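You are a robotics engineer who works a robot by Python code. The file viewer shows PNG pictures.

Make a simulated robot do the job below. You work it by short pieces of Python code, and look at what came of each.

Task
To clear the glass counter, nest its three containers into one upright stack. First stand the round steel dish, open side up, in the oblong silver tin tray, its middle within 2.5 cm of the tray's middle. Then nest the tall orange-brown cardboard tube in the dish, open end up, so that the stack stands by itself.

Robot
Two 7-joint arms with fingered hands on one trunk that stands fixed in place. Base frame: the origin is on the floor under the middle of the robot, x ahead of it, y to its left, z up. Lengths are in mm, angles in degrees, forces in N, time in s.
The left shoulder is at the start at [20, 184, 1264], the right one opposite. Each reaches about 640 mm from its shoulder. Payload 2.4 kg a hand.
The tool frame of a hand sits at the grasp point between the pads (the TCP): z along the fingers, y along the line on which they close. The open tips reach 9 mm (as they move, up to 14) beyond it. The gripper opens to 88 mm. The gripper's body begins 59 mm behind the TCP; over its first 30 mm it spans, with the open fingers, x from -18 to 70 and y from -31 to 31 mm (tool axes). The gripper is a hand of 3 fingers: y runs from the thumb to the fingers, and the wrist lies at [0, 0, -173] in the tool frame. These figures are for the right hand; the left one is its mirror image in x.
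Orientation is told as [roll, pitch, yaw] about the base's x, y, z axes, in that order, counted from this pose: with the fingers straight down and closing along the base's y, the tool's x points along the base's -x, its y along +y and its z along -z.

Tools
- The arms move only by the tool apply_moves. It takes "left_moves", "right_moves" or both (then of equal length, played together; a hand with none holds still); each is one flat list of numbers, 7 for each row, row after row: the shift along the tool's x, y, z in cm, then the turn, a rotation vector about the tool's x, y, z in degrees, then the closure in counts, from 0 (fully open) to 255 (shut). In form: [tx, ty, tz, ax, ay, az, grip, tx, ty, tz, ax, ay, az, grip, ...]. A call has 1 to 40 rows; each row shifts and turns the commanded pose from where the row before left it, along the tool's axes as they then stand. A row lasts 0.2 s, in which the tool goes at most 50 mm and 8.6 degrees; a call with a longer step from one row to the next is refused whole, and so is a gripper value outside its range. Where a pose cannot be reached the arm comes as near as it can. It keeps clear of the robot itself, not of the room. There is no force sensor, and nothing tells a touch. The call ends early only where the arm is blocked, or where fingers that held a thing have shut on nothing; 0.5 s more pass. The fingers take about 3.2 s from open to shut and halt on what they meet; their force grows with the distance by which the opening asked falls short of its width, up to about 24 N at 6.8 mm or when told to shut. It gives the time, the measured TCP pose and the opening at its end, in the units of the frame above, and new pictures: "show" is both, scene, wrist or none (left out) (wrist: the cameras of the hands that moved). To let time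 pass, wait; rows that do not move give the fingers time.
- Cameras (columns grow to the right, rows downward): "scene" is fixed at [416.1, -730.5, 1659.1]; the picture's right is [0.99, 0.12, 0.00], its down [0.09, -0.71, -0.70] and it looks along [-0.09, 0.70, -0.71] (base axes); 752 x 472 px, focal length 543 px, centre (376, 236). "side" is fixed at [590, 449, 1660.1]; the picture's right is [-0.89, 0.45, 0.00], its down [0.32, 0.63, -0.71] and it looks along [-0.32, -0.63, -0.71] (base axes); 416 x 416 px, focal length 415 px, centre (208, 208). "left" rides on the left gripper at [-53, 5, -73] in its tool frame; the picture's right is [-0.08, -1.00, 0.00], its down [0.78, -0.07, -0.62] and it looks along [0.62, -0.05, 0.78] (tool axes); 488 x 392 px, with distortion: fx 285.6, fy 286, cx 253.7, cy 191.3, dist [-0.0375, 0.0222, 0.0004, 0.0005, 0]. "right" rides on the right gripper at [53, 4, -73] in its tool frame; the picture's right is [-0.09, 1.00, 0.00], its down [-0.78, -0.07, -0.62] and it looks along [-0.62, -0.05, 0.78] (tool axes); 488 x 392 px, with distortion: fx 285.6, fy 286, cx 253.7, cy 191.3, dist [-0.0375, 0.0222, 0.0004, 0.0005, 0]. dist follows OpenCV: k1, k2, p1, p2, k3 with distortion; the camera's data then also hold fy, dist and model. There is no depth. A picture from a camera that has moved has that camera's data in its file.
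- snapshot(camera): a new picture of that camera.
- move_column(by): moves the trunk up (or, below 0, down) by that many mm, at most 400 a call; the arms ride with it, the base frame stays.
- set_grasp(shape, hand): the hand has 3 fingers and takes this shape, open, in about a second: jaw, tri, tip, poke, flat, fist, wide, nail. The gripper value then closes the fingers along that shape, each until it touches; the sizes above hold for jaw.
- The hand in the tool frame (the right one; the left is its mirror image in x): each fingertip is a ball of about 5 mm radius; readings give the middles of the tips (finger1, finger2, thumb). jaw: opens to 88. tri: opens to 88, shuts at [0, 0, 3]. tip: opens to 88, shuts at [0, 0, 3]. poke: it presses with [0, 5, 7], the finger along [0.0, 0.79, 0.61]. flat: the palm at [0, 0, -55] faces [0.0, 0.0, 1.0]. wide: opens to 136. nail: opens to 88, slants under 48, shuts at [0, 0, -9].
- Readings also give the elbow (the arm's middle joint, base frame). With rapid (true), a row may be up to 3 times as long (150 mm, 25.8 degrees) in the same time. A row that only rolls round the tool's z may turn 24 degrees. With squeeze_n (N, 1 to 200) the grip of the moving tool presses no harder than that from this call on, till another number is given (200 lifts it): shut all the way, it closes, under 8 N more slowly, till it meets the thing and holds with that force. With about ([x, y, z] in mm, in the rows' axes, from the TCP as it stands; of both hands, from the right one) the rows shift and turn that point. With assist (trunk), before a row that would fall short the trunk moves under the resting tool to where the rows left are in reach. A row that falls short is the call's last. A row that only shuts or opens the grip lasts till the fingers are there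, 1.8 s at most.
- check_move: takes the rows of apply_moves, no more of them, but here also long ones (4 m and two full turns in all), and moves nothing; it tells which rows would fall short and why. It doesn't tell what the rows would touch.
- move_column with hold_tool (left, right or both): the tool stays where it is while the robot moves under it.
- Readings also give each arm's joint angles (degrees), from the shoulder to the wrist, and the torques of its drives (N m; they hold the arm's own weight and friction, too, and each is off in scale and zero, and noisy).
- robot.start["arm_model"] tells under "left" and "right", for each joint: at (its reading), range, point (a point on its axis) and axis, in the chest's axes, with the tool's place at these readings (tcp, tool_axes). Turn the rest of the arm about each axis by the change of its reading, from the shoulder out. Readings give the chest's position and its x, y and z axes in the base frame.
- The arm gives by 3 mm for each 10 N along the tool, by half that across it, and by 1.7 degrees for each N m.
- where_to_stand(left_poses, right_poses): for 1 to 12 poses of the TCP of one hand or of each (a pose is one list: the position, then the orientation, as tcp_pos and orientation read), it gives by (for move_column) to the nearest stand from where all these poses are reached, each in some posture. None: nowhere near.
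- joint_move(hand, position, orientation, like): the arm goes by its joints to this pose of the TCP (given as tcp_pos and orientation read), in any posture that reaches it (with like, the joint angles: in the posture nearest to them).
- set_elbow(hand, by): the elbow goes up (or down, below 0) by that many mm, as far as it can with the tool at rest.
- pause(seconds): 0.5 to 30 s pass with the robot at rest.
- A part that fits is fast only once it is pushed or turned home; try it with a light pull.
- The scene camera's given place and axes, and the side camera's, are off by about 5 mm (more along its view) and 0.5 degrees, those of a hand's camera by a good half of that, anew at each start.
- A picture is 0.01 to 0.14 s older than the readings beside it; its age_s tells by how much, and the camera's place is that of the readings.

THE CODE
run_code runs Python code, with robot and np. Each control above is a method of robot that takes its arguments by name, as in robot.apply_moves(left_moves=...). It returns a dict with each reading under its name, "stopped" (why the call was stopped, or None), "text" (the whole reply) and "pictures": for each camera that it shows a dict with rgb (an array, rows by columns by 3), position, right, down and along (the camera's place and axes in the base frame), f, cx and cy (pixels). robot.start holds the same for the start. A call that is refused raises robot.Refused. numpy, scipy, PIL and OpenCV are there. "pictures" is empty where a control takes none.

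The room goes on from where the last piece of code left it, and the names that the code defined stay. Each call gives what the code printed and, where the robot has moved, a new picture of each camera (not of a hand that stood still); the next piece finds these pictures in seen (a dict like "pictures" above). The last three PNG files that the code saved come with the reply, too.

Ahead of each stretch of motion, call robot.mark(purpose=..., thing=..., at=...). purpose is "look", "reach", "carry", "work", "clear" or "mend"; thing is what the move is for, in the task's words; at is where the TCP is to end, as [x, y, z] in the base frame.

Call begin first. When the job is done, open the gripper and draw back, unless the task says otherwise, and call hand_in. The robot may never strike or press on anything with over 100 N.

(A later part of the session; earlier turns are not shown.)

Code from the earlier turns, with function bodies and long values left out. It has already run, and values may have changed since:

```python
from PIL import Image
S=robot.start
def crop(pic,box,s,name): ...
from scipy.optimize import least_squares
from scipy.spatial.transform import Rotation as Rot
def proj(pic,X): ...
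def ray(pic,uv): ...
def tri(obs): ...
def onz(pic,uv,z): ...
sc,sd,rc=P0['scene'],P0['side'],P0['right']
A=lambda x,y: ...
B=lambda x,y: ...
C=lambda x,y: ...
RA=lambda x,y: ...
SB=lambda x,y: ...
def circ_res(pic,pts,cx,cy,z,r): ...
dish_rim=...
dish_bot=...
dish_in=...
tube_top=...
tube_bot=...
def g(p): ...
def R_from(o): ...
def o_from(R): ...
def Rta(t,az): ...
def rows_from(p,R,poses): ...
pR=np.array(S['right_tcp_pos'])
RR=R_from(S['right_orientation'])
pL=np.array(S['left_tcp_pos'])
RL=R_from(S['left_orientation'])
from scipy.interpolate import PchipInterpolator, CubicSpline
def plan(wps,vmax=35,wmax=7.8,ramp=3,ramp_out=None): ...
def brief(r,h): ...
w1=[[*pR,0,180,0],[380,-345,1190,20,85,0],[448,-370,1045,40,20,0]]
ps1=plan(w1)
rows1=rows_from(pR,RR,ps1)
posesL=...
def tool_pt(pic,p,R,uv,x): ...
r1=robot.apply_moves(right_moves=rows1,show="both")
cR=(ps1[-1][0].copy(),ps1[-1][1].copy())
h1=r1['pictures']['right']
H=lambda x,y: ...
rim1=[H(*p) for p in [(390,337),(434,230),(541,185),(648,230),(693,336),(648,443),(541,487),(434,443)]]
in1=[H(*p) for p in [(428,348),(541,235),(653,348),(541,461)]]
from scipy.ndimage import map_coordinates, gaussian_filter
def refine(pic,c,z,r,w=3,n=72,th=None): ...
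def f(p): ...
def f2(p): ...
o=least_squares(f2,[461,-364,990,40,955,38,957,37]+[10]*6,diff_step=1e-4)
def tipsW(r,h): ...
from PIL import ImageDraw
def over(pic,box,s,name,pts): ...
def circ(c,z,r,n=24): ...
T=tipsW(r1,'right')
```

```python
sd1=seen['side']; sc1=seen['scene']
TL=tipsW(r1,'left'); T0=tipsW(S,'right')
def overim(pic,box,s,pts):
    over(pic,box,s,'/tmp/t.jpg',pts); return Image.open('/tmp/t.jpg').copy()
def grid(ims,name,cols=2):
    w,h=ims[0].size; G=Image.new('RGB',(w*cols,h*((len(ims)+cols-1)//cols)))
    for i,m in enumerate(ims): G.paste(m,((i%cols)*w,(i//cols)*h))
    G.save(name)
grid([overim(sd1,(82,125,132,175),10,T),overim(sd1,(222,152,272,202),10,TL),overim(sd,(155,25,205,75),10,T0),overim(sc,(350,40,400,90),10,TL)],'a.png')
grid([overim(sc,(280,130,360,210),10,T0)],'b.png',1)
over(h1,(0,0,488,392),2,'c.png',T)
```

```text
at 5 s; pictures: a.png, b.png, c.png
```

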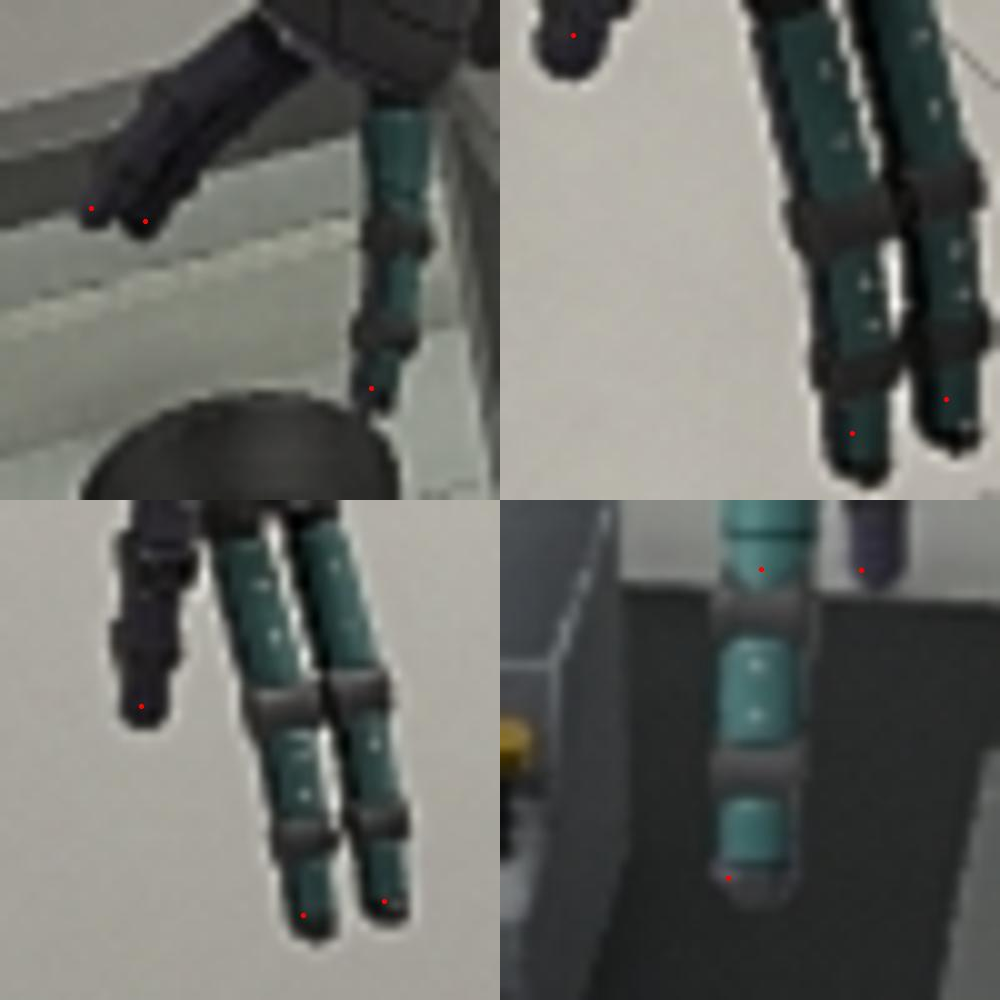

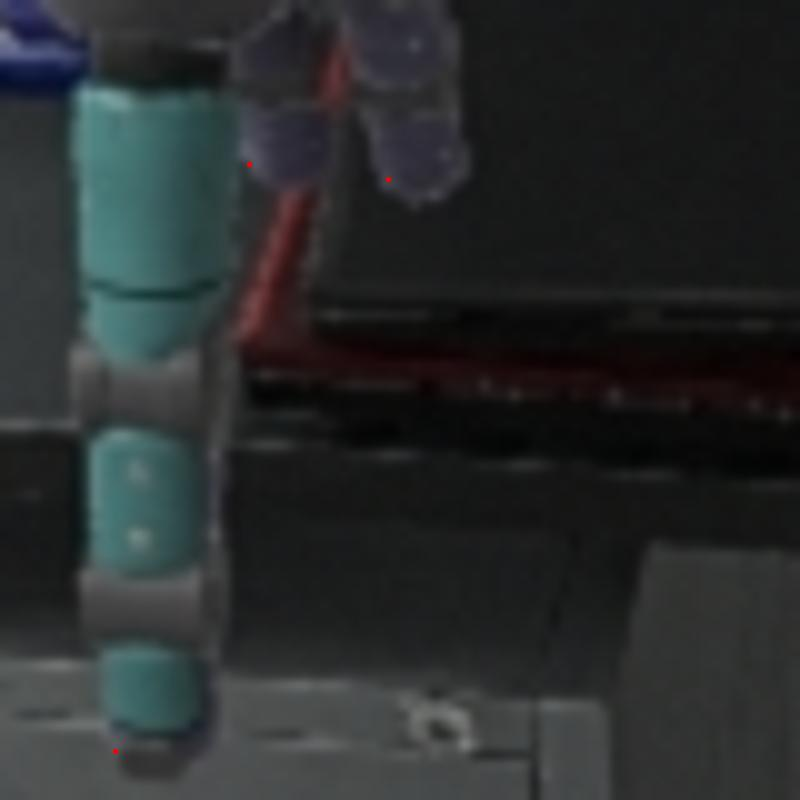

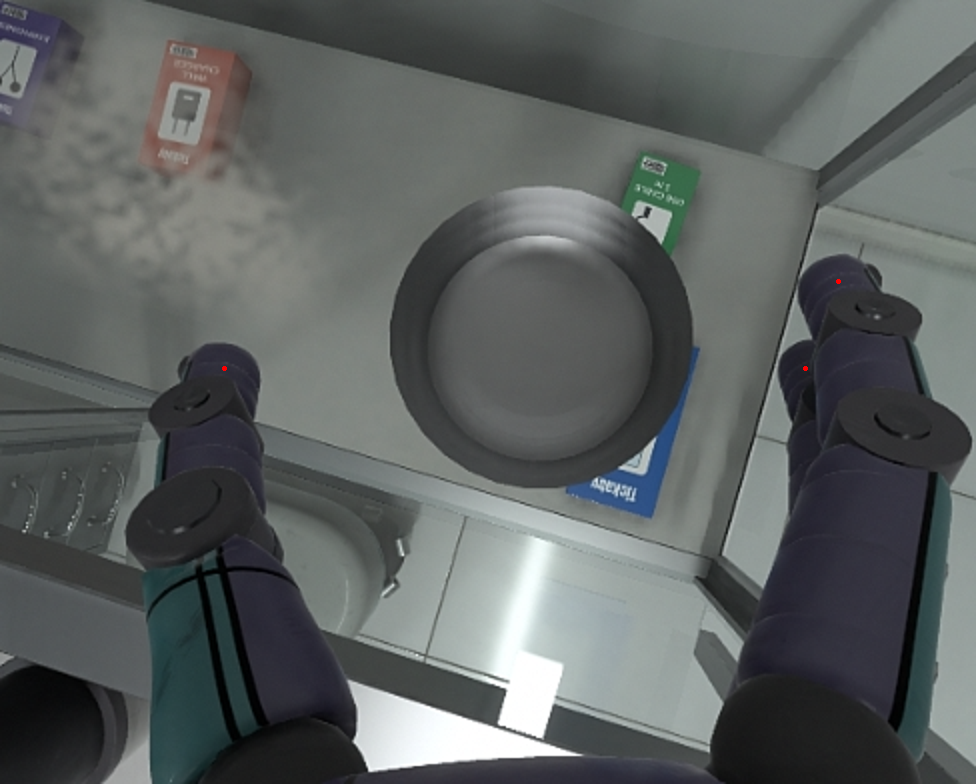

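```python
def adj(pic,e):
    M=np.stack([pic['right'],pic['down'],pic['along']],1); M2=M@Rot.from_rotvec(e[3:],degrees=True).as_matrix()
    q=dict(pic); q['position']=pic['position']+M@e[:3]; q['right'],q['down'],q['along']=M2.T; return q
tip_sc=[(T[0],np.array([603,590])/9+(390,340)),(T[1],np.array([513,642])/9+(390,340)),
 (T0[2],np.array([155,733])/10+(280,130)),(T0[0],np.array([288,148])/10+(280,130)),(T0[1],np.array([420,162])/10+(280,130)),
 (TL[2],np.array([255,377])/10+(350,40)),(TL[0],np.array([380,63])/10+(350,40))]
tip_sd=[(T[0],np.array([95,210])/10+(82,125)),(T[1],np.array([143,221])/10+(82,125)),(T[2],np.array([373,390])/10+(82,125)),
 (TL[2],np.array([70,47])/10+(222,152)),(TL[0],np.array([357,447])/10+(222,152)),(TL[1],np.array([448,415])/10+(222,152)),
 (T0[2],np.array([143,205])/10+(155,25)),(T0[1],np.array([310,415])/10+(155,25)),(T0[0],np.array([383,398])/10+(155,25))]
tray_sc=[A(*p) for p in [(150,112),(400,108),(680,105),(110,160),(123,300),(170,343),(490,340),(735,150),(755,225)]]
tray_sd=[C(*p) for p in [(700,900),(410,1085),(620,730),(712,850),(575,722),(285,897),(268,955),(345,1085)]]
def tray_res(pic,pts,t):
    X=onz(pic,pts,t[2])[:,:2]-t[:2]; a=np.radians(t[3]); u=np.abs(X@[np.cos(a),np.sin(a)])-t[4]/2; v=np.abs(X@[-np.sin(a),np.cos(a)])-t[5]/2
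    return list(np.maximum(u,v))
def cres(pic,pts,cx,cy,z,r):
    X=onz(pic,pts,z); d=X[:,:2]-[cx,cy]; n=np.linalg.norm(d,axis=1); 
    return list((n-r)*pic['f']/np.linalg.norm(X-pic['position'],axis=1))
def BA(p):
    a,b,c,d=adj(sc,p[0:6]),adj(sd,p[6:12]),adj(rc,p[12:18]+p[38:44]),adj(h1,p[12:18]+p[44:50])
    D=p[18:26];U=p[26:32];t=p[32:38]; r=[]
    for grp,z,rr in ((dish_rim,D[2],D[3]),(dish_bot,D[4],D[5]),(dish_in,D[6],D[7])):
        for pic,(_,pts) in zip((a,b,c),grp): r+=[v/.5 for v in cres(pic,pts,D[0],D[1],z,rr)]
    r+=[v/.6 for v in cres(d,rim1,*D[:4])+cres(d,in1,D[0],D[1],D[6],D[7])]
    for grp,z,rr in ((tube_top,U[2],U[3]),(tube_bot,U[4],U[5])):
        for pic,(_,pts) in zip((a,b),grp): r+=[v/.5 for v in cres(pic,pts,U[0],U[1],z,rr)]
    r+=tray_res(a,tray_sc,t)+tray_res(b,tray_sd,t)
    for X,uv in tip_sc: r+=list((proj(a,X)[0]-uv)/1.0)
    for X,uv in tip_sd: r+=list((proj(b,X)[0]-uv)/0.8)
    for X,uv in zip(T,[H(835,289),H(809,370),H(224,376)]): r+=list((proj(adj(h1,p[12:18]),X)[0]-uv)/2.5)
    r+=list(p[0:6]/[4,4,7,.4,.4,.4])+list(p[6:12]/[4,4,7,.4,.4,.4])+list(p[12:18]/[2,2,3,.25,.25,.25])+list(p[38:44]/[.6,.6,.6,.12,.12,.12])+list(p[44:50]/[.6,.6,.6,.12,.12,.12])
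    r+=[(D[4]-U[4])/1.5,(U[3]-U[5])/.5]
    return np.array(r)
x0=np.r_[np.zeros(18),458,-371,990,39,955,35,958,35,510,-46,1063,34,955,34,468,92,971,8.5,155,87,np.zeros(12)]
ob=least_squares(BA,x0); p=ob.x; sg=np.sqrt(np.diag(np.linalg.inv(ob.jac.T@ob.jac)))
for n,s in dict(sc=slice(0,6),sd=slice(6,12),rc=slice(12,18),dish=slice(18,26),tube=slice(26,32),tray=slice(32,38)).items(): print(n,p[s].round(1),sg[s].round(1))
print(np.std(ob.fun)); Esc,Esd,Erc=p[0:6].copy(),p[6:12].copy(),p[12:18].copy(); DISH,TUBE,TRAY=p[18:26].copy(),p[26:32].copy(),p[32:38].copy()
```

```text
sc [-2.3  0.3 -9.9 -0.3 -0.1  0.1] [1.7 1.8 1.4 0.1 0.1 0.1]
sd [ 0.1 -3.2  2.2 -0.1 -0.  -0.1] [1.7 1.8 2.4 0.1 0.1 0.1]
rc [-0.2 -0.7  0.1  0.2 -0.1  0.1] [0.6 0.5 0.7 0.2 0.2 0.2]
dish [ 459.7 -369.3  987.3   39.6  954.6   35.   956.7   35.5] [0.5 0.5 0.8 0.2 1.2 0.5 1.2 0.3]
tube [ 508.8  -50.2 1060.8   34.8  953.3   34.4] [0.7 0.7 0.8 0.2 1.2 0.4]
tray [466.7  87.3 968.5   7.9 156.   87.3] [1.  1.  1.2 0.3 0.8 0.7]
0.6272439386874646
at 5 s; pictures: none, as the robot has not moved
```

```python
a20=np.array([np.cos(np.radians(20)),np.sin(np.radians(20))])
gd=np.r_[np.array([459.7,-369.3])+2*a20,978.5]
robot.mark(purpose="reach",thing="round steel dish",at=[float(v) for v in gd])
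r=robot.set_grasp(shape="wide",hand="right"); brief(r,'right')
ps=plan([[*cR[0],40,20,0],[gd[0]-1.5,gd[1]-.5,1005,40,20,45],[*gd,40,20,55]],vmax=16,ramp=2,ramp_out=3)
r2=robot.apply_moves(right_moves=rows_from(*cR,ps),show="wrist"); cR=(ps[-1][0].copy(),ps[-1][1].copy())
brief(r2,'right'); print(len(ps),cR[0]); print(tipsW(r2,'right').round(1))
crop(r2['pictures']['right'],(0,0,488,392),2,'a.png')
def snap(c): return robot.snapshot(camera=c)['pictures'][c]
crop(snap('scene'),(380,330,500,450),8,'b.png'); crop(snap('side'),(70,130,150,210),10,'c.png')
```

```text
stopped None
time_s 6.1
right_tcp_pos [447.7, -370.5, 1046.2]
right_orientation [0.2, 40.1, -159.8]
right_grip_width 135.7
right_fingertips [[8.2, 72.5, -12.5], [-7.6, 72.5, -11.7], [-0.5, -72.0, -13.5]]
right_joint angles [113.8, 24.3, -24.6, 72.8, 82.2, -42.1, -25.6]
right_elbow [224.7, -292.8, 1327.8]
chest position [0.5, -1.5, 1262.7]
stopped None
time_s 8.0
right_tcp_pos [460.3, -370.1, 980.4]
right_orientation [0.2, 40.1, -159.8]
right_grip_width 118.2
right_fingertips [[8.1, 65.7, -7.2], [-8.2, 65.9, -7.1], [-0.6, -56.9, -1.7]]
right_joint angles [96.3, 26.6, -17.1, 56.2, 84.1, -40.7, -23.8]
right_elbow [233.1, -298.2, 1263.5]
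chest position [0.5, -1.5, 1262.7]
7 [ 461.57938524 -368.61595971  978.5       ]
[[ 484.3 -431.2  991.3]
 [ 472.7 -435.7  980.7]
 [ 439.3 -317.2  981.2]]
at 9 s; pictures: scene, right, side, a.png, b.png, c.png
```

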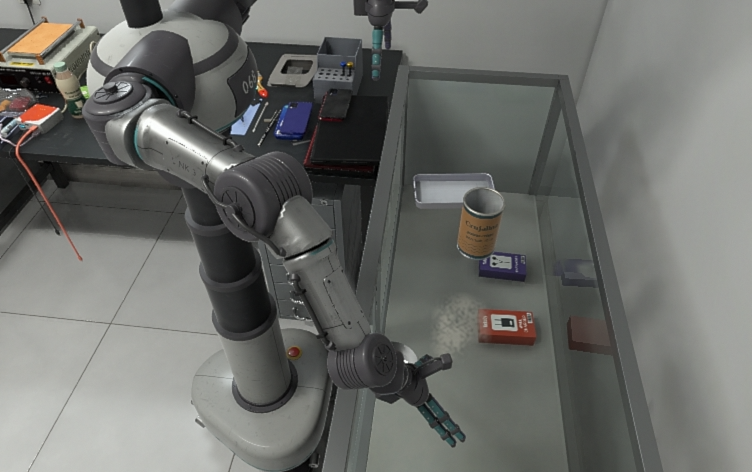

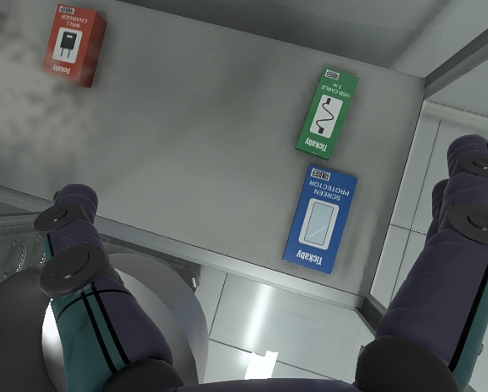

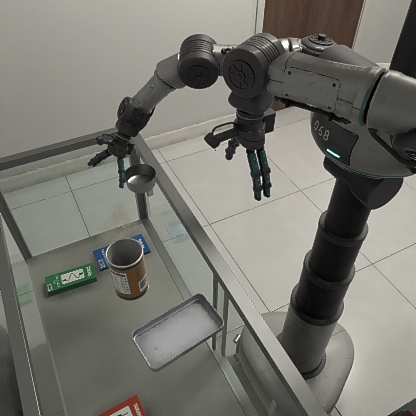

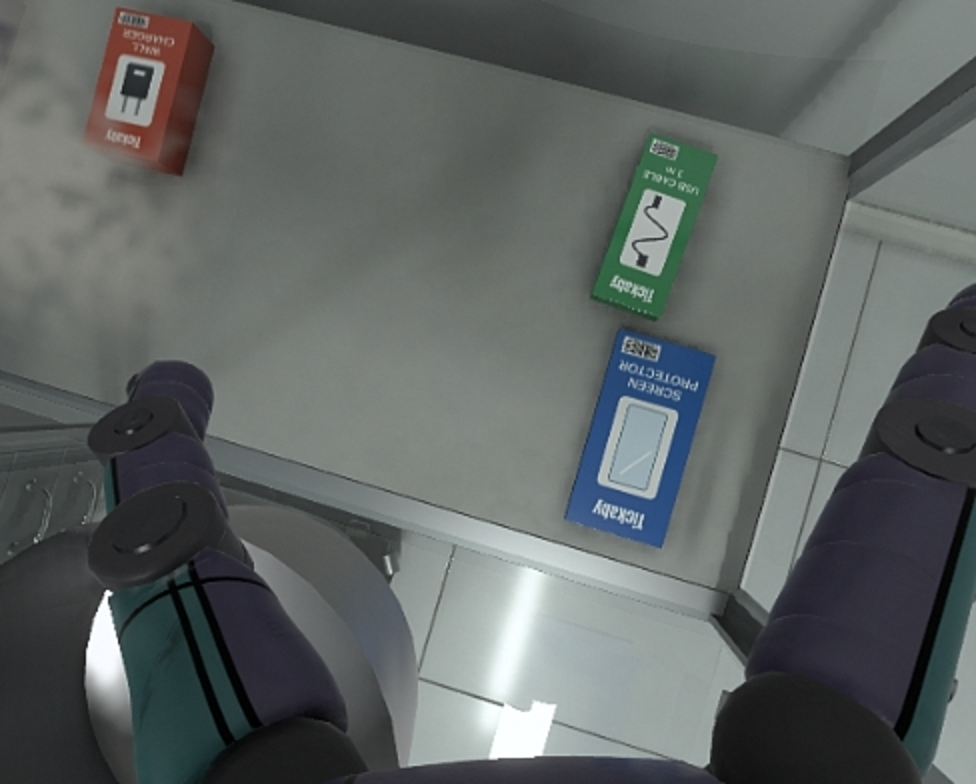

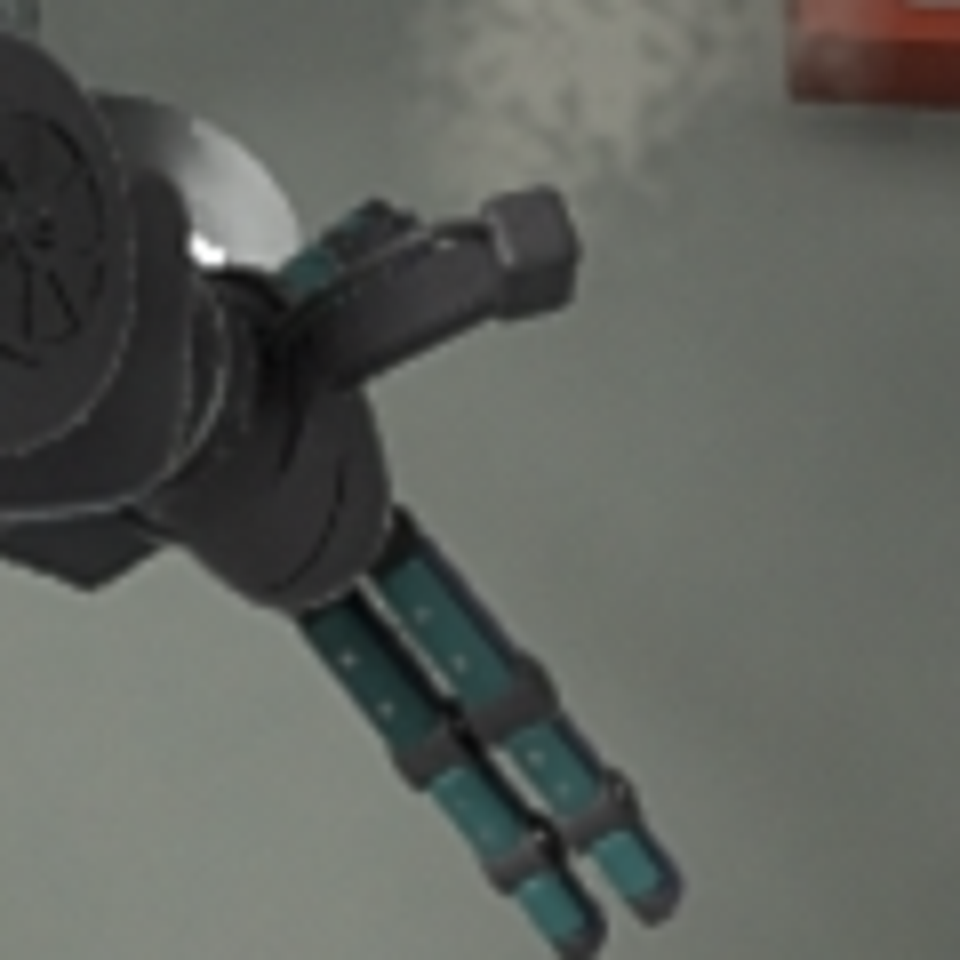

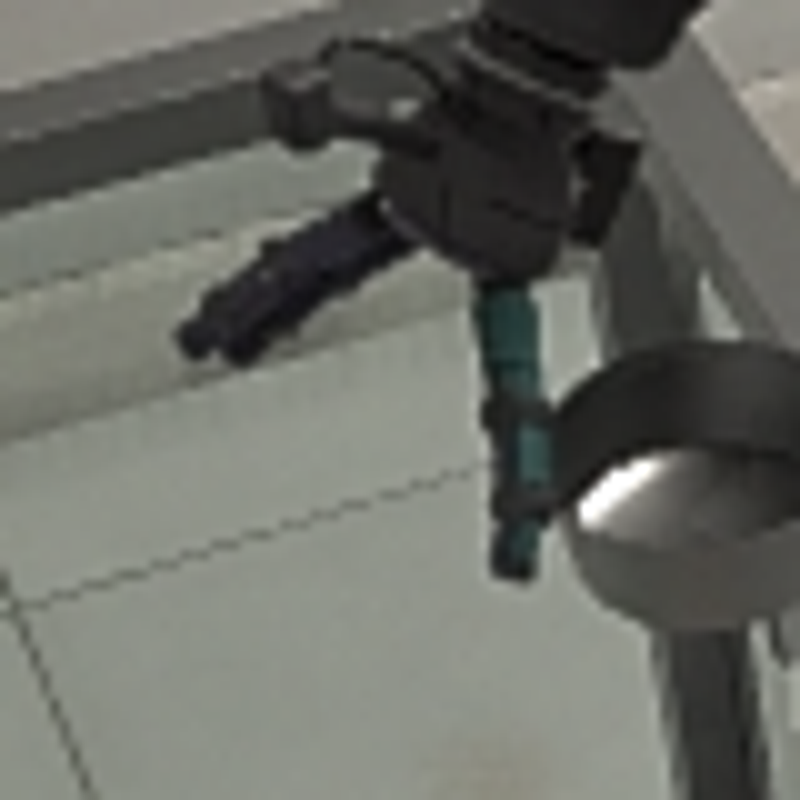

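```python
print(r2['text'])
print(np.array(rows_from(ps1[-1][0],ps1[-1][1],ps)).reshape(-1,7).round(2))
sd2=adj(snap('side'),Esd); sc2=adj(snap('scene'),Esc); rr=robot.snapshot(camera='right'); h2=adj(rr['pictures']['right'],Erc); print(rr['text'])
crop(sd2,(110,150,170,210),15,'a.png'); crop(h2,(0,200,260,392),4,'b.png'); crop(sc2,(330,310,450,430),8,'c.png')
print(onz(sd2,[(140,174.5)],987.5))
# counter frame
print(onz(sc2,[(372,420),(366,470),(392,230),(347,470),(326,470),(375,230),(388,230)],954).round(0))
```

```text
time_s: 8.0
left_tcp_pos: [322.6, 45.5, 1253.2]
left_orientation: [0.1, -0.2, 0.2]
left_grip_width: 87.9
left_shape: jaw
left_fingertips: [[-8.5, 49.1, 3.1], [7.7, 48.7, 3.5], [0.8, -50.0, 3.0]]
left_joint angles: [132.5, 17.2, 69.9, 86.9, 130.3, 88.2, -28.3]
left_joint torques: [6.37, 1.18, 2.14, -1.91, -0.09, 0.01, -0.02]
left_elbow: [200.2, 233.7, 1418.9]
right_tcp_pos: [460.3, -370.1, 980.4]
right_orientation: [0.2, 40.1, -159.8]
right_grip_width: 118.2
right_shape: wide
right_fingertips: [[8.1, 65.7, -7.2], [-8.2, 65.9, -7.1], [-0.6, -56.9, -1.7]]
right_joint angles: [96.3, 26.6, -17.1, 56.2, 84.1, -40.7, -23.8]
right_joint torques: [7.48, -0.87, -0.66, -0.95, 0.16, -0.03, -0.1]
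right_elbow: [233.1, -298.2, 1263.5]
right joints allow a turn about the tool's z of: [190.0, -150.0]
trunk travel left (down, up): [-477.0, 353.0]
chest position: [0.5, -1.5, 1262.7]
chest axes: [[1.0, 0.0, -0.0003], [0.0, 1.0, 0.0001], [0.0003, -0.0001, 1.0]]
[[-1.200e-01  5.000e-02  4.200e-01 -0.000e+00 -0.000e+00  0.000e+00
   6.280e+00]
 [-3.800e-01  1.300e-01  1.100e+00  0.000e+00  0.000e+00  0.000e+00
   2.153e+01]
 [-5.900e-01  1.100e-01  1.330e+00  0.000e+00  0.000e+00  0.000e+00
   3.683e+01]
 [-7.700e-01  4.000e-02  1.240e+00  0.000e+00  0.000e+00  0.000e+00
   4.673e+01]
 [-7.400e-01  1.000e-02  1.030e+00  0.000e+00  0.000e+00  0.000e+00
   5.246e+01]
 [-4.800e-01 -0.000e+00  6.200e-01  0.000e+00  0.000e+00  0.000e+00
   5.458e+01]
 [-1.800e-01 -0.000e+00  2.300e-01  0.000e+00  0.000e+00  0.000e+00
   5.500e+01]]
taken
[[ 384.74234291 -330.02286399  987.5       ]]
[[ 366. -400.  954.]
 [ 367. -468.  954.]
 [ 356.  -30.  954.]
 [ 342. -471.  954.]
 [ 316. -475.  954.]
 [ 325.  -33.  954.]
 [ 348.  -31.  954.]]
at 9 s; pictures: a.png, b.png, c.png
```

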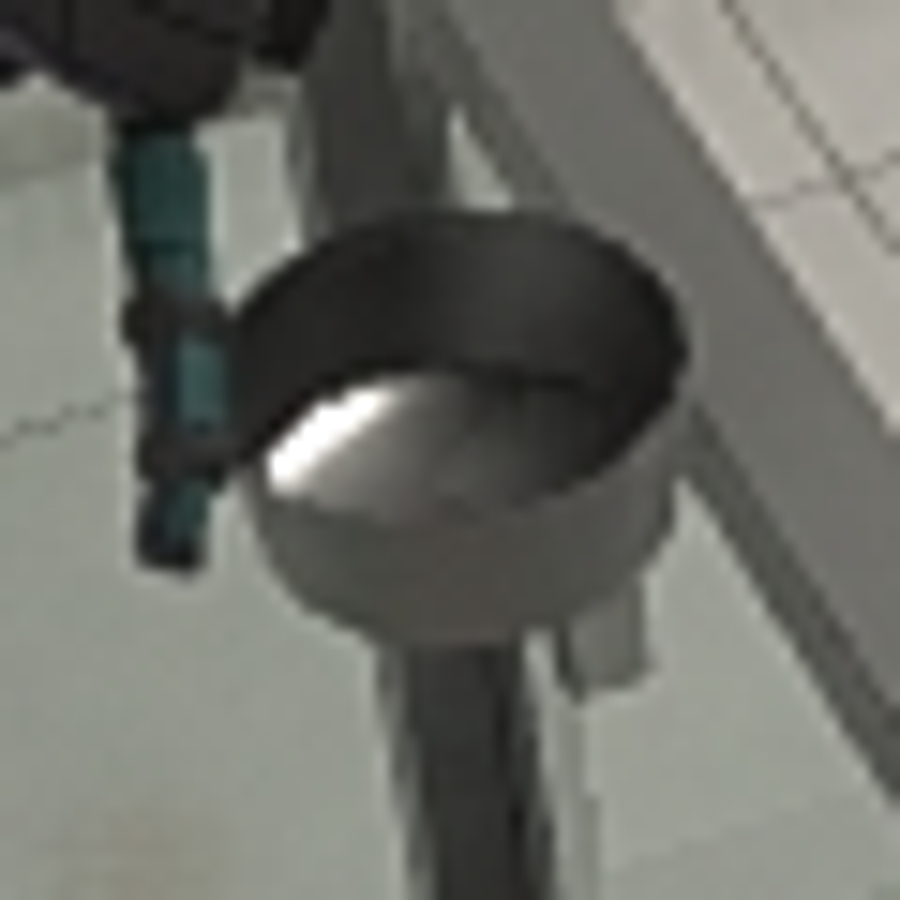

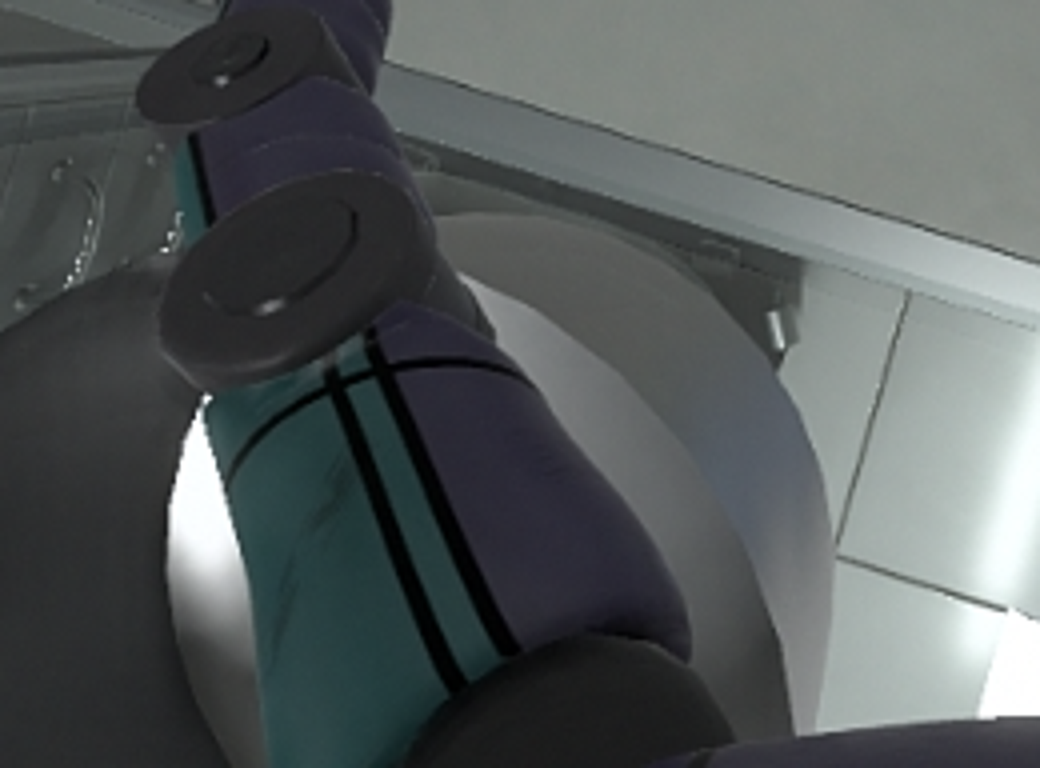

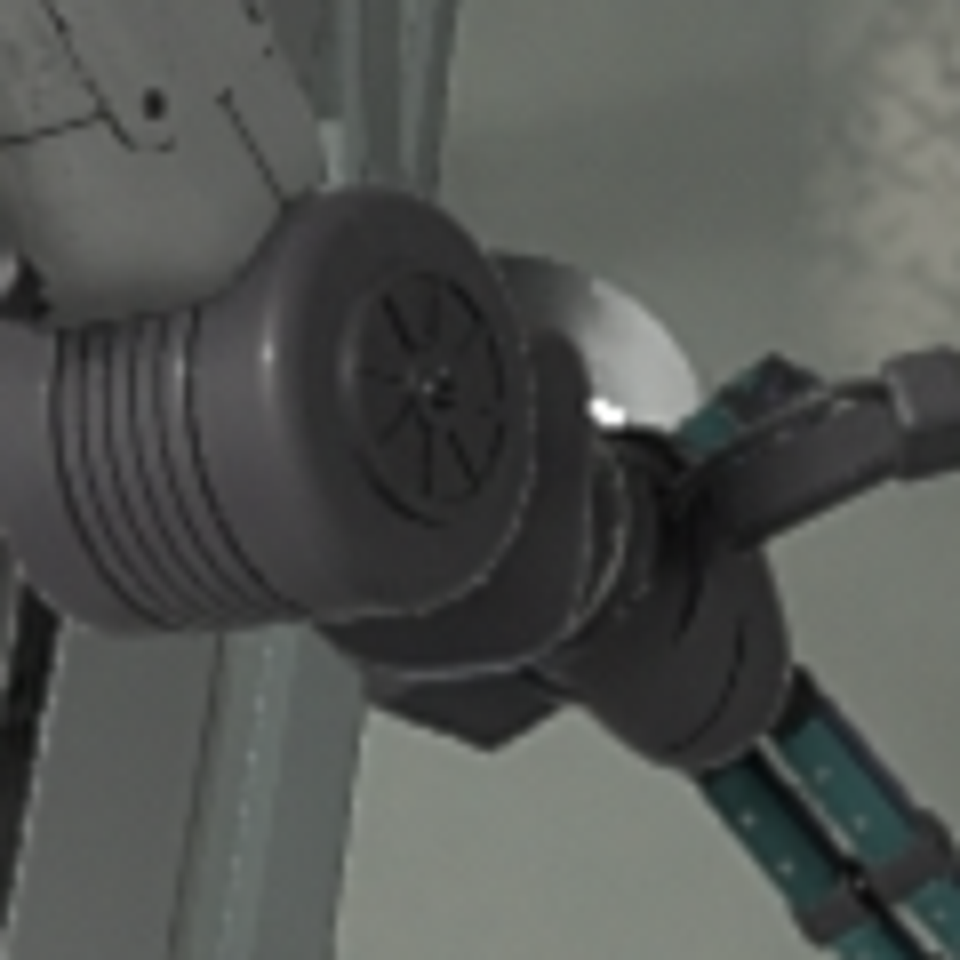

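```python
Sa=lambda x,y:(110+x/15,150+y/15); Hb=lambda x,y:(x/4,200+y/4); Sc=lambda x,y:(330+x/8,310+y/8)
obs=[(sd2,[Sa(*p) for p in [(270,280),(370,222),(480,210),(610,245),(688,350),(640,435),(530,505),(390,527),(280,497)]],DISH[2],DISH[3]),
(h2,[Hb(*p) for p in [(5,332),(70,290),(150,262),(480,280),(600,360),(700,470),(765,600),(792,725)]],DISH[2],DISH[3]),
(sc2,[Sc(*p) for p in [(520,255),(600,280),(665,335),(698,395)]],DISH[2],DISH[3])]
o=least_squares(lambda p:np.concatenate([cres(pic,pts,p[0],p[1],p[2],p[3]) for pic,pts,z,r in obs]),[385,-330,987,39.5]); print(o.x,o.fun.round(1))
dc=o.x[:2].copy()
o=least_squares(lambda p:np.r_[cres(h2,[Hb(*q) for q in [(440,214),(520,215),(620,245),(720,315),(795,410),(832,550),(825,700)]],*dc,p[0],p[1]),cres(sd2,[Sa(*q) for q in [(290,590),(360,632),(450,645),(560,622),(640,570)]],*dc,p[0],p[1])],[955,35]); print(o.x,o.fun.round(1))
AZ=25
a=np.array([np.cos(np.radians(AZ)),np.sin(np.radians(AZ))])
gd=np.r_[dc+2*a,978.5]
ps=plan([[*cR[0],40,20,55],[cR[0][0]-4,cR[0][1]+2,1012,40,20,55],[425,-349,1032,40,23,62],[gd[0]-2,gd[1]-1,1022,40,AZ,68]],vmax=20,ramp=2)
rows=rows_from(*cR,ps); print(len(ps),robot.check_move(right_moves=rows)['text'])
robot.mark(purpose="mend",thing="round steel dish",at=[float(v) for v in gd])
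r3=robot.apply_moves(right_moves=rows,show="wrist"); cR=(ps[-1][0].copy(),ps[-1][1].copy())
brief(r3,'right'); print(cR[0]); print(tipsW(r3,'right').round(1))
h3=adj(r3['pictures']['right'],Erc); over(h3,(0,0,488,392),2,'a.png',circ(dc,DISH[2],DISH[3]))
```

```text
[ 385.16103701 -333.5515139   985.37593495   39.83117072] [-0.5  0.4  0.3  0.1  0.4 -0.4 -0.3  0.1 -0.1 -0.6 -0.1 -0.8  0.9  0.1
  0.2 -0.1 -0.6  1.5  1.3  0.4 -0.4]
[957.09091032  36.80212371] [-0.3 -0.2 -0.2 -0.2  0.6 -0.7  0.8 -0.5  0.   0.4  0.4  0.3]
8 every row is in reach
right fingertips at the last pose, as now bent (base frame): [[414.0, -387.0, 1030.0], [403.0, -392.0, 1020.0], [358.0, -281.0, 1024.0]]
stopped None
time_s 11.2
right_tcp_pos [385.5, -332.4, 1022.5]
right_orientation [0.2, 40.2, -155.0]
right_grip_width 98.1
right_fingertips [[8.2, 55.8, -0.4], [-7.2, 55.7, 0.5], [0.5, -55.7, -0.3]]
right_joint angles [122.3, 29.7, -20.8, 96.5, 93.1, -37.0, -56.0]
right_elbow [207.0, -313.0, 1350.5]
chest position [0.4, -1.5, 1263.1]
[ 384.97365259 -333.70627738 1022.        ]
[[ 414.4 -380.5 1028.2]
 [ 404.2 -385.1 1017.6]
 [ 362.2 -281.8 1022.9]]
at 11 s; pictures: scene, right, side, a.png
```

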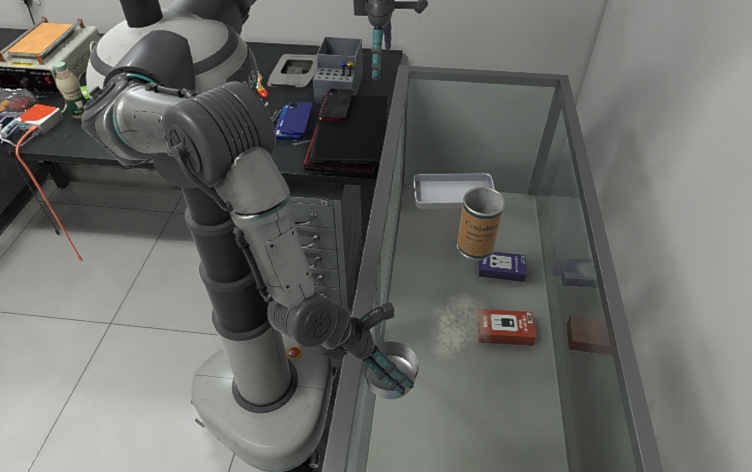

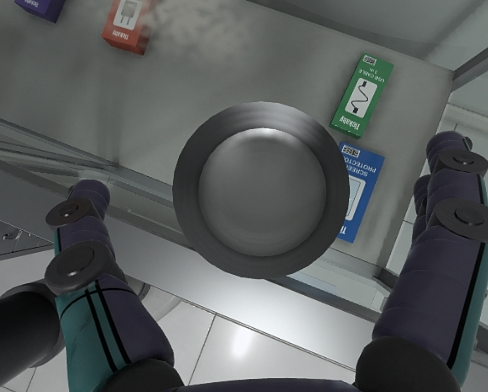

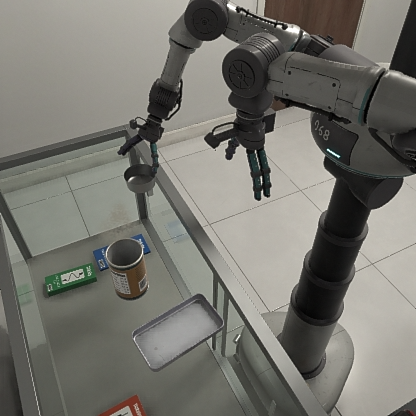

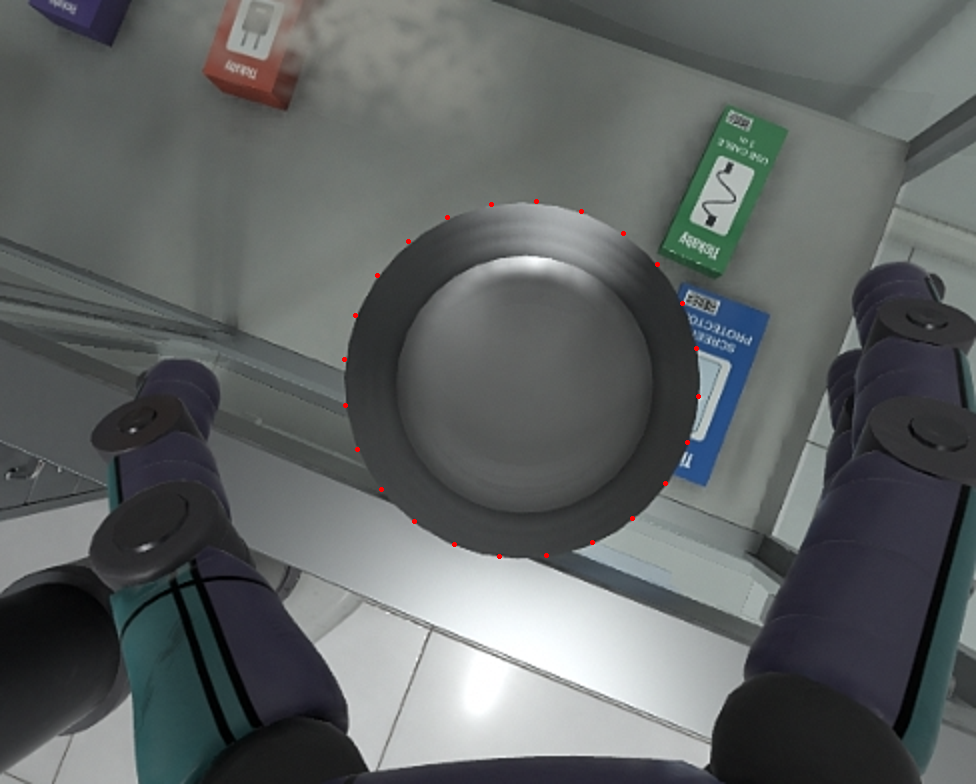

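```python
robot.mark(purpose="reach",thing="round steel dish",at=[float(v) for v in gd])
gd=np.r_[dc+2*a,977.5]
ps=plan([[*cR[0],40,AZ,68],[*gd,40,AZ,68]],vmax=12,ramp=2,ramp_out=3)
r4=robot.apply_moves(right_moves=rows_from(*cR,ps),show="wrist"); cR=(ps[-1][0].copy(),ps[-1][1].copy())
brief(r4,'right'); print(cR[0]); print(tipsW(r4,'right').round(1))
h4=adj(r4['pictures']['right'],Erc); over(h4,(0,0,488,392),2,'a.png',circ(dc,DISH[2],DISH[3]))
crop(snap('scene'),(335,315,455,435),8,'b.png'); crop(snap('side'),(100,130,180,210),10,'c.png')
```

```text
stopped None
time_s 13.0
right_tcp_pos [386.5, -333.4, 978.4]
right_orientation [0.1, 40.2, -155.1]
right_grip_width 97.4
right_fingertips [[8.2, 55.8, -0.4], [-7.2, 55.7, 0.5], [0.5, -55.7, -0.3]]
right_joint angles [110.6, 31.3, -15.6, 89.4, 98.4, -38.1, -60.6]
right_elbow [219.1, -314.4, 1311.6]
chest position [0.4, 0.9, 1262.5]
[ 386.97365259 -332.70627738  977.5       ]
[[ 415.4 -381.5  984.1]
 [ 405.2 -386.1  973.4]
 [ 363.3 -282.8  978.9]]
at 13 s; pictures: scene, right, side, a.png, b.png, c.png
```

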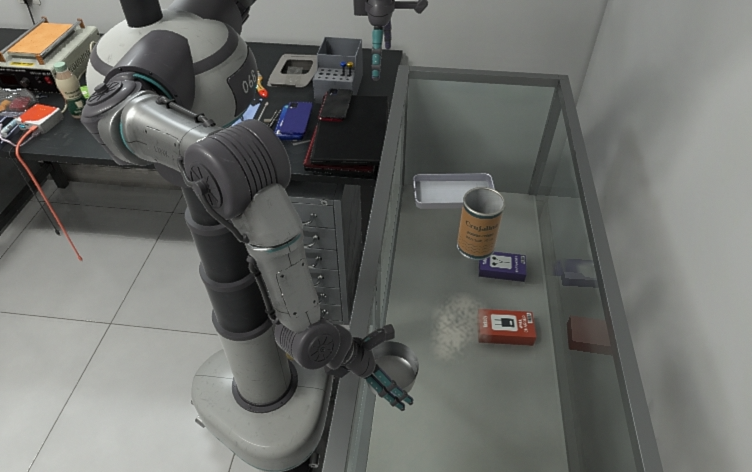

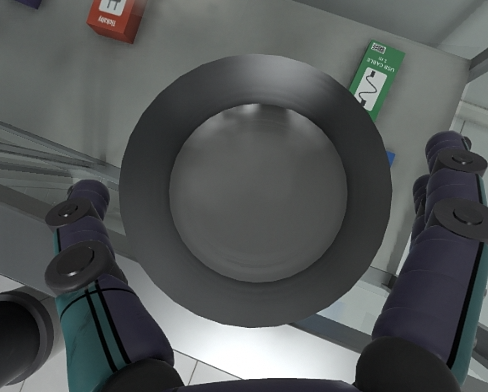

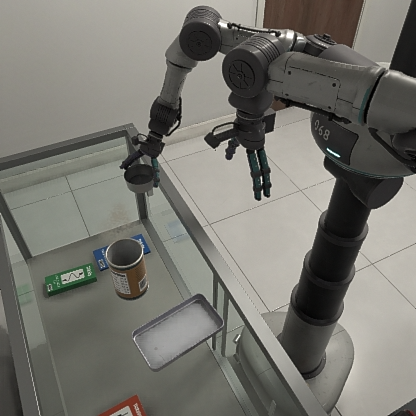

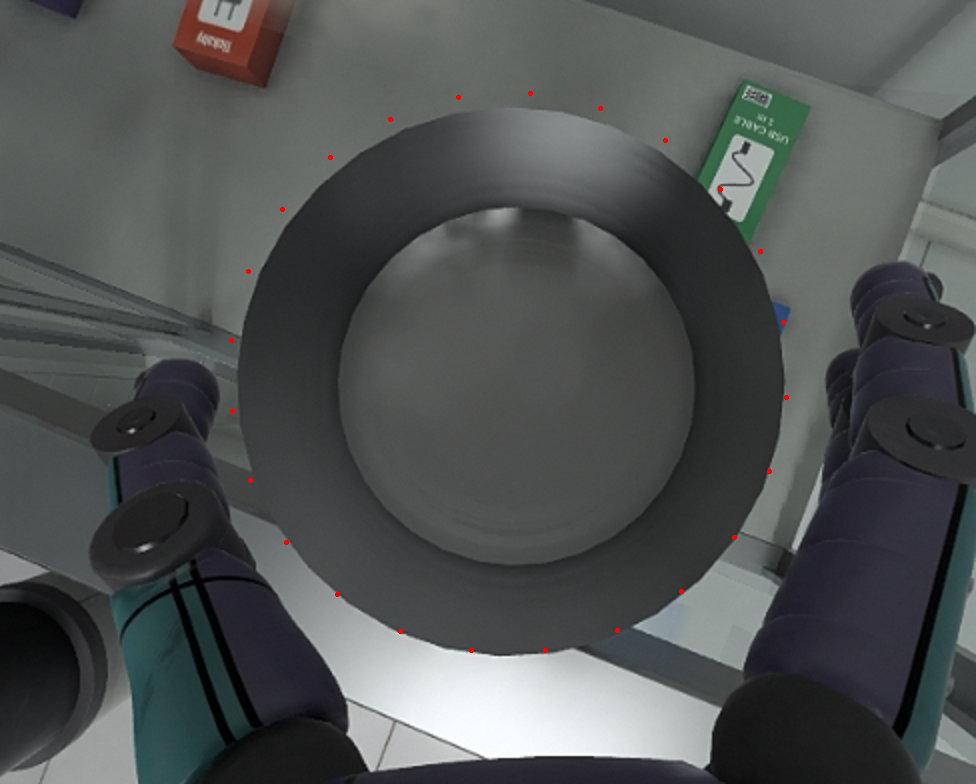

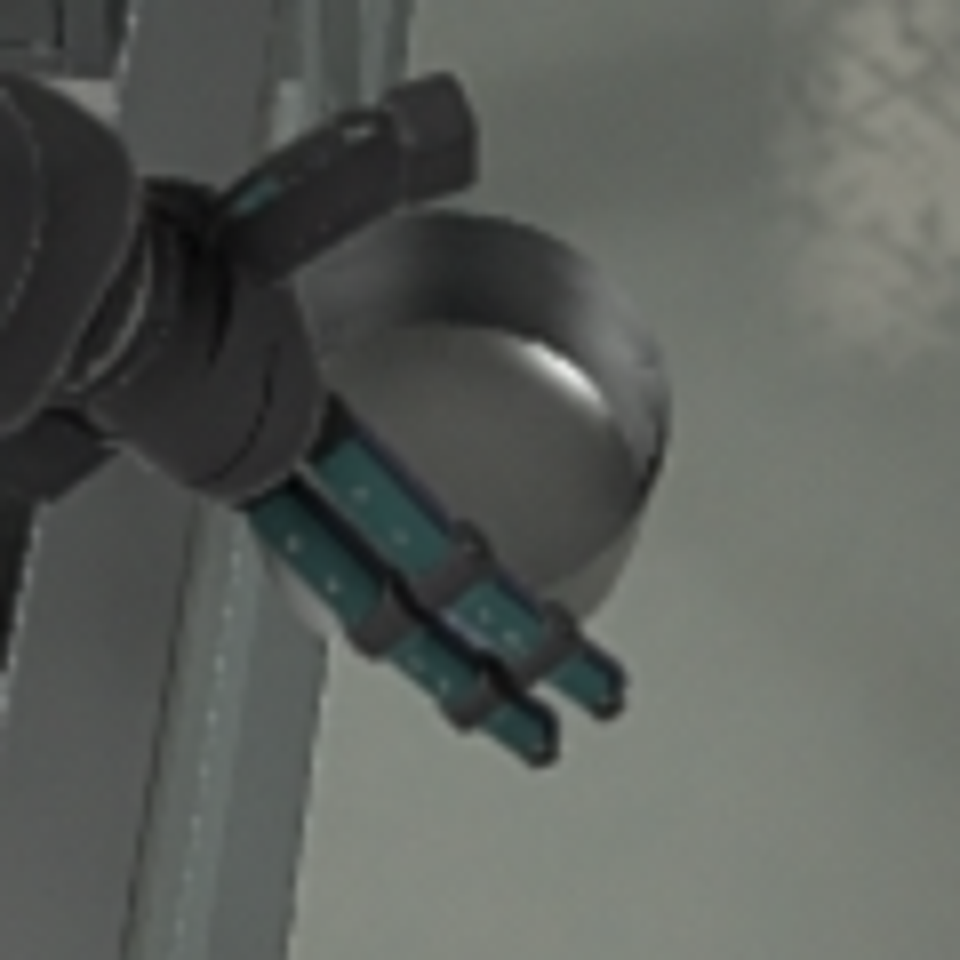

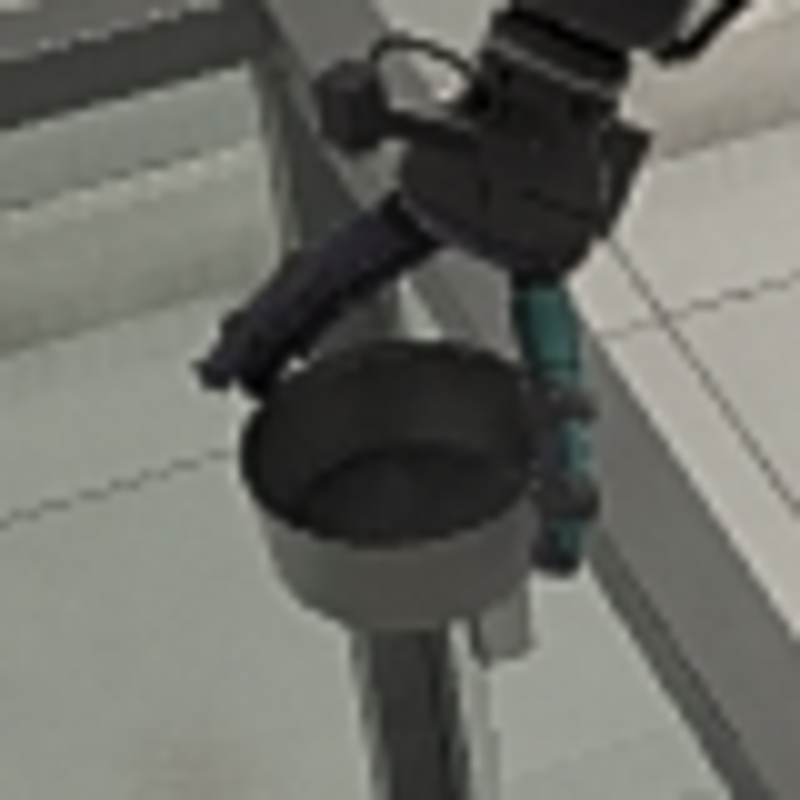

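```python
r5=robot.apply_moves(right_moves=[0,0,0,0,0,0,255],squeeze_n=8,show="wrist")
brief(r5,'right'); print(tipsW(r5,'right').round(1)); print(r5['text'][-400:])
h5=adj(r5['pictures']['right'],Erc); over(h5,(0,0,488,392),2,'a.png',circ(dc,DISH[2],39))
```

```text
stopped None
time_s 14.9
right_tcp_pos [386.7, -333.2, 978.6]
right_orientation [0.1, 40.2, -155.1]
right_grip_width 71.9
right_fingertips [[7.9, 41.6, 2.8], [-7.7, 40.4, 3.1], [-0.4, -43.1, 2.9]]
right_joint angles [110.6, 31.3, -15.6, 89.4, 98.4, -38.1, -60.5]
right_elbow [219.1, -314.4, 1311.6]
chest position [0.5, 0.9, 1262.5]
[[ 411.3 -367.7  981.6]
 [ 400.2 -371.5  971.3]
 [ 370.  -293.4  976.1]]
.9]]
right_joint angles: [110.6, 31.3, -15.6, 89.4, 98.4, -38.1, -60.5]
right_joint torques: [5.81, -1.65, -0.23, -0.72, 0.03, -0.1, -0.07]
right_elbow: [219.1, -314.4, 1311.6]
right joints allow a turn about the tool's z of: [230.0, -160.0]
trunk travel left (down, up): [-477.0, 353.0]
chest position: [0.5, 0.9, 1262.5]
chest axes: [[1.0, 0.0, -0.0003], [0.0, 1.0, 0.0001], [0.0003, -0.0001, 1.0]]
at 15 s; pictures: scene, right, side, a.png
```

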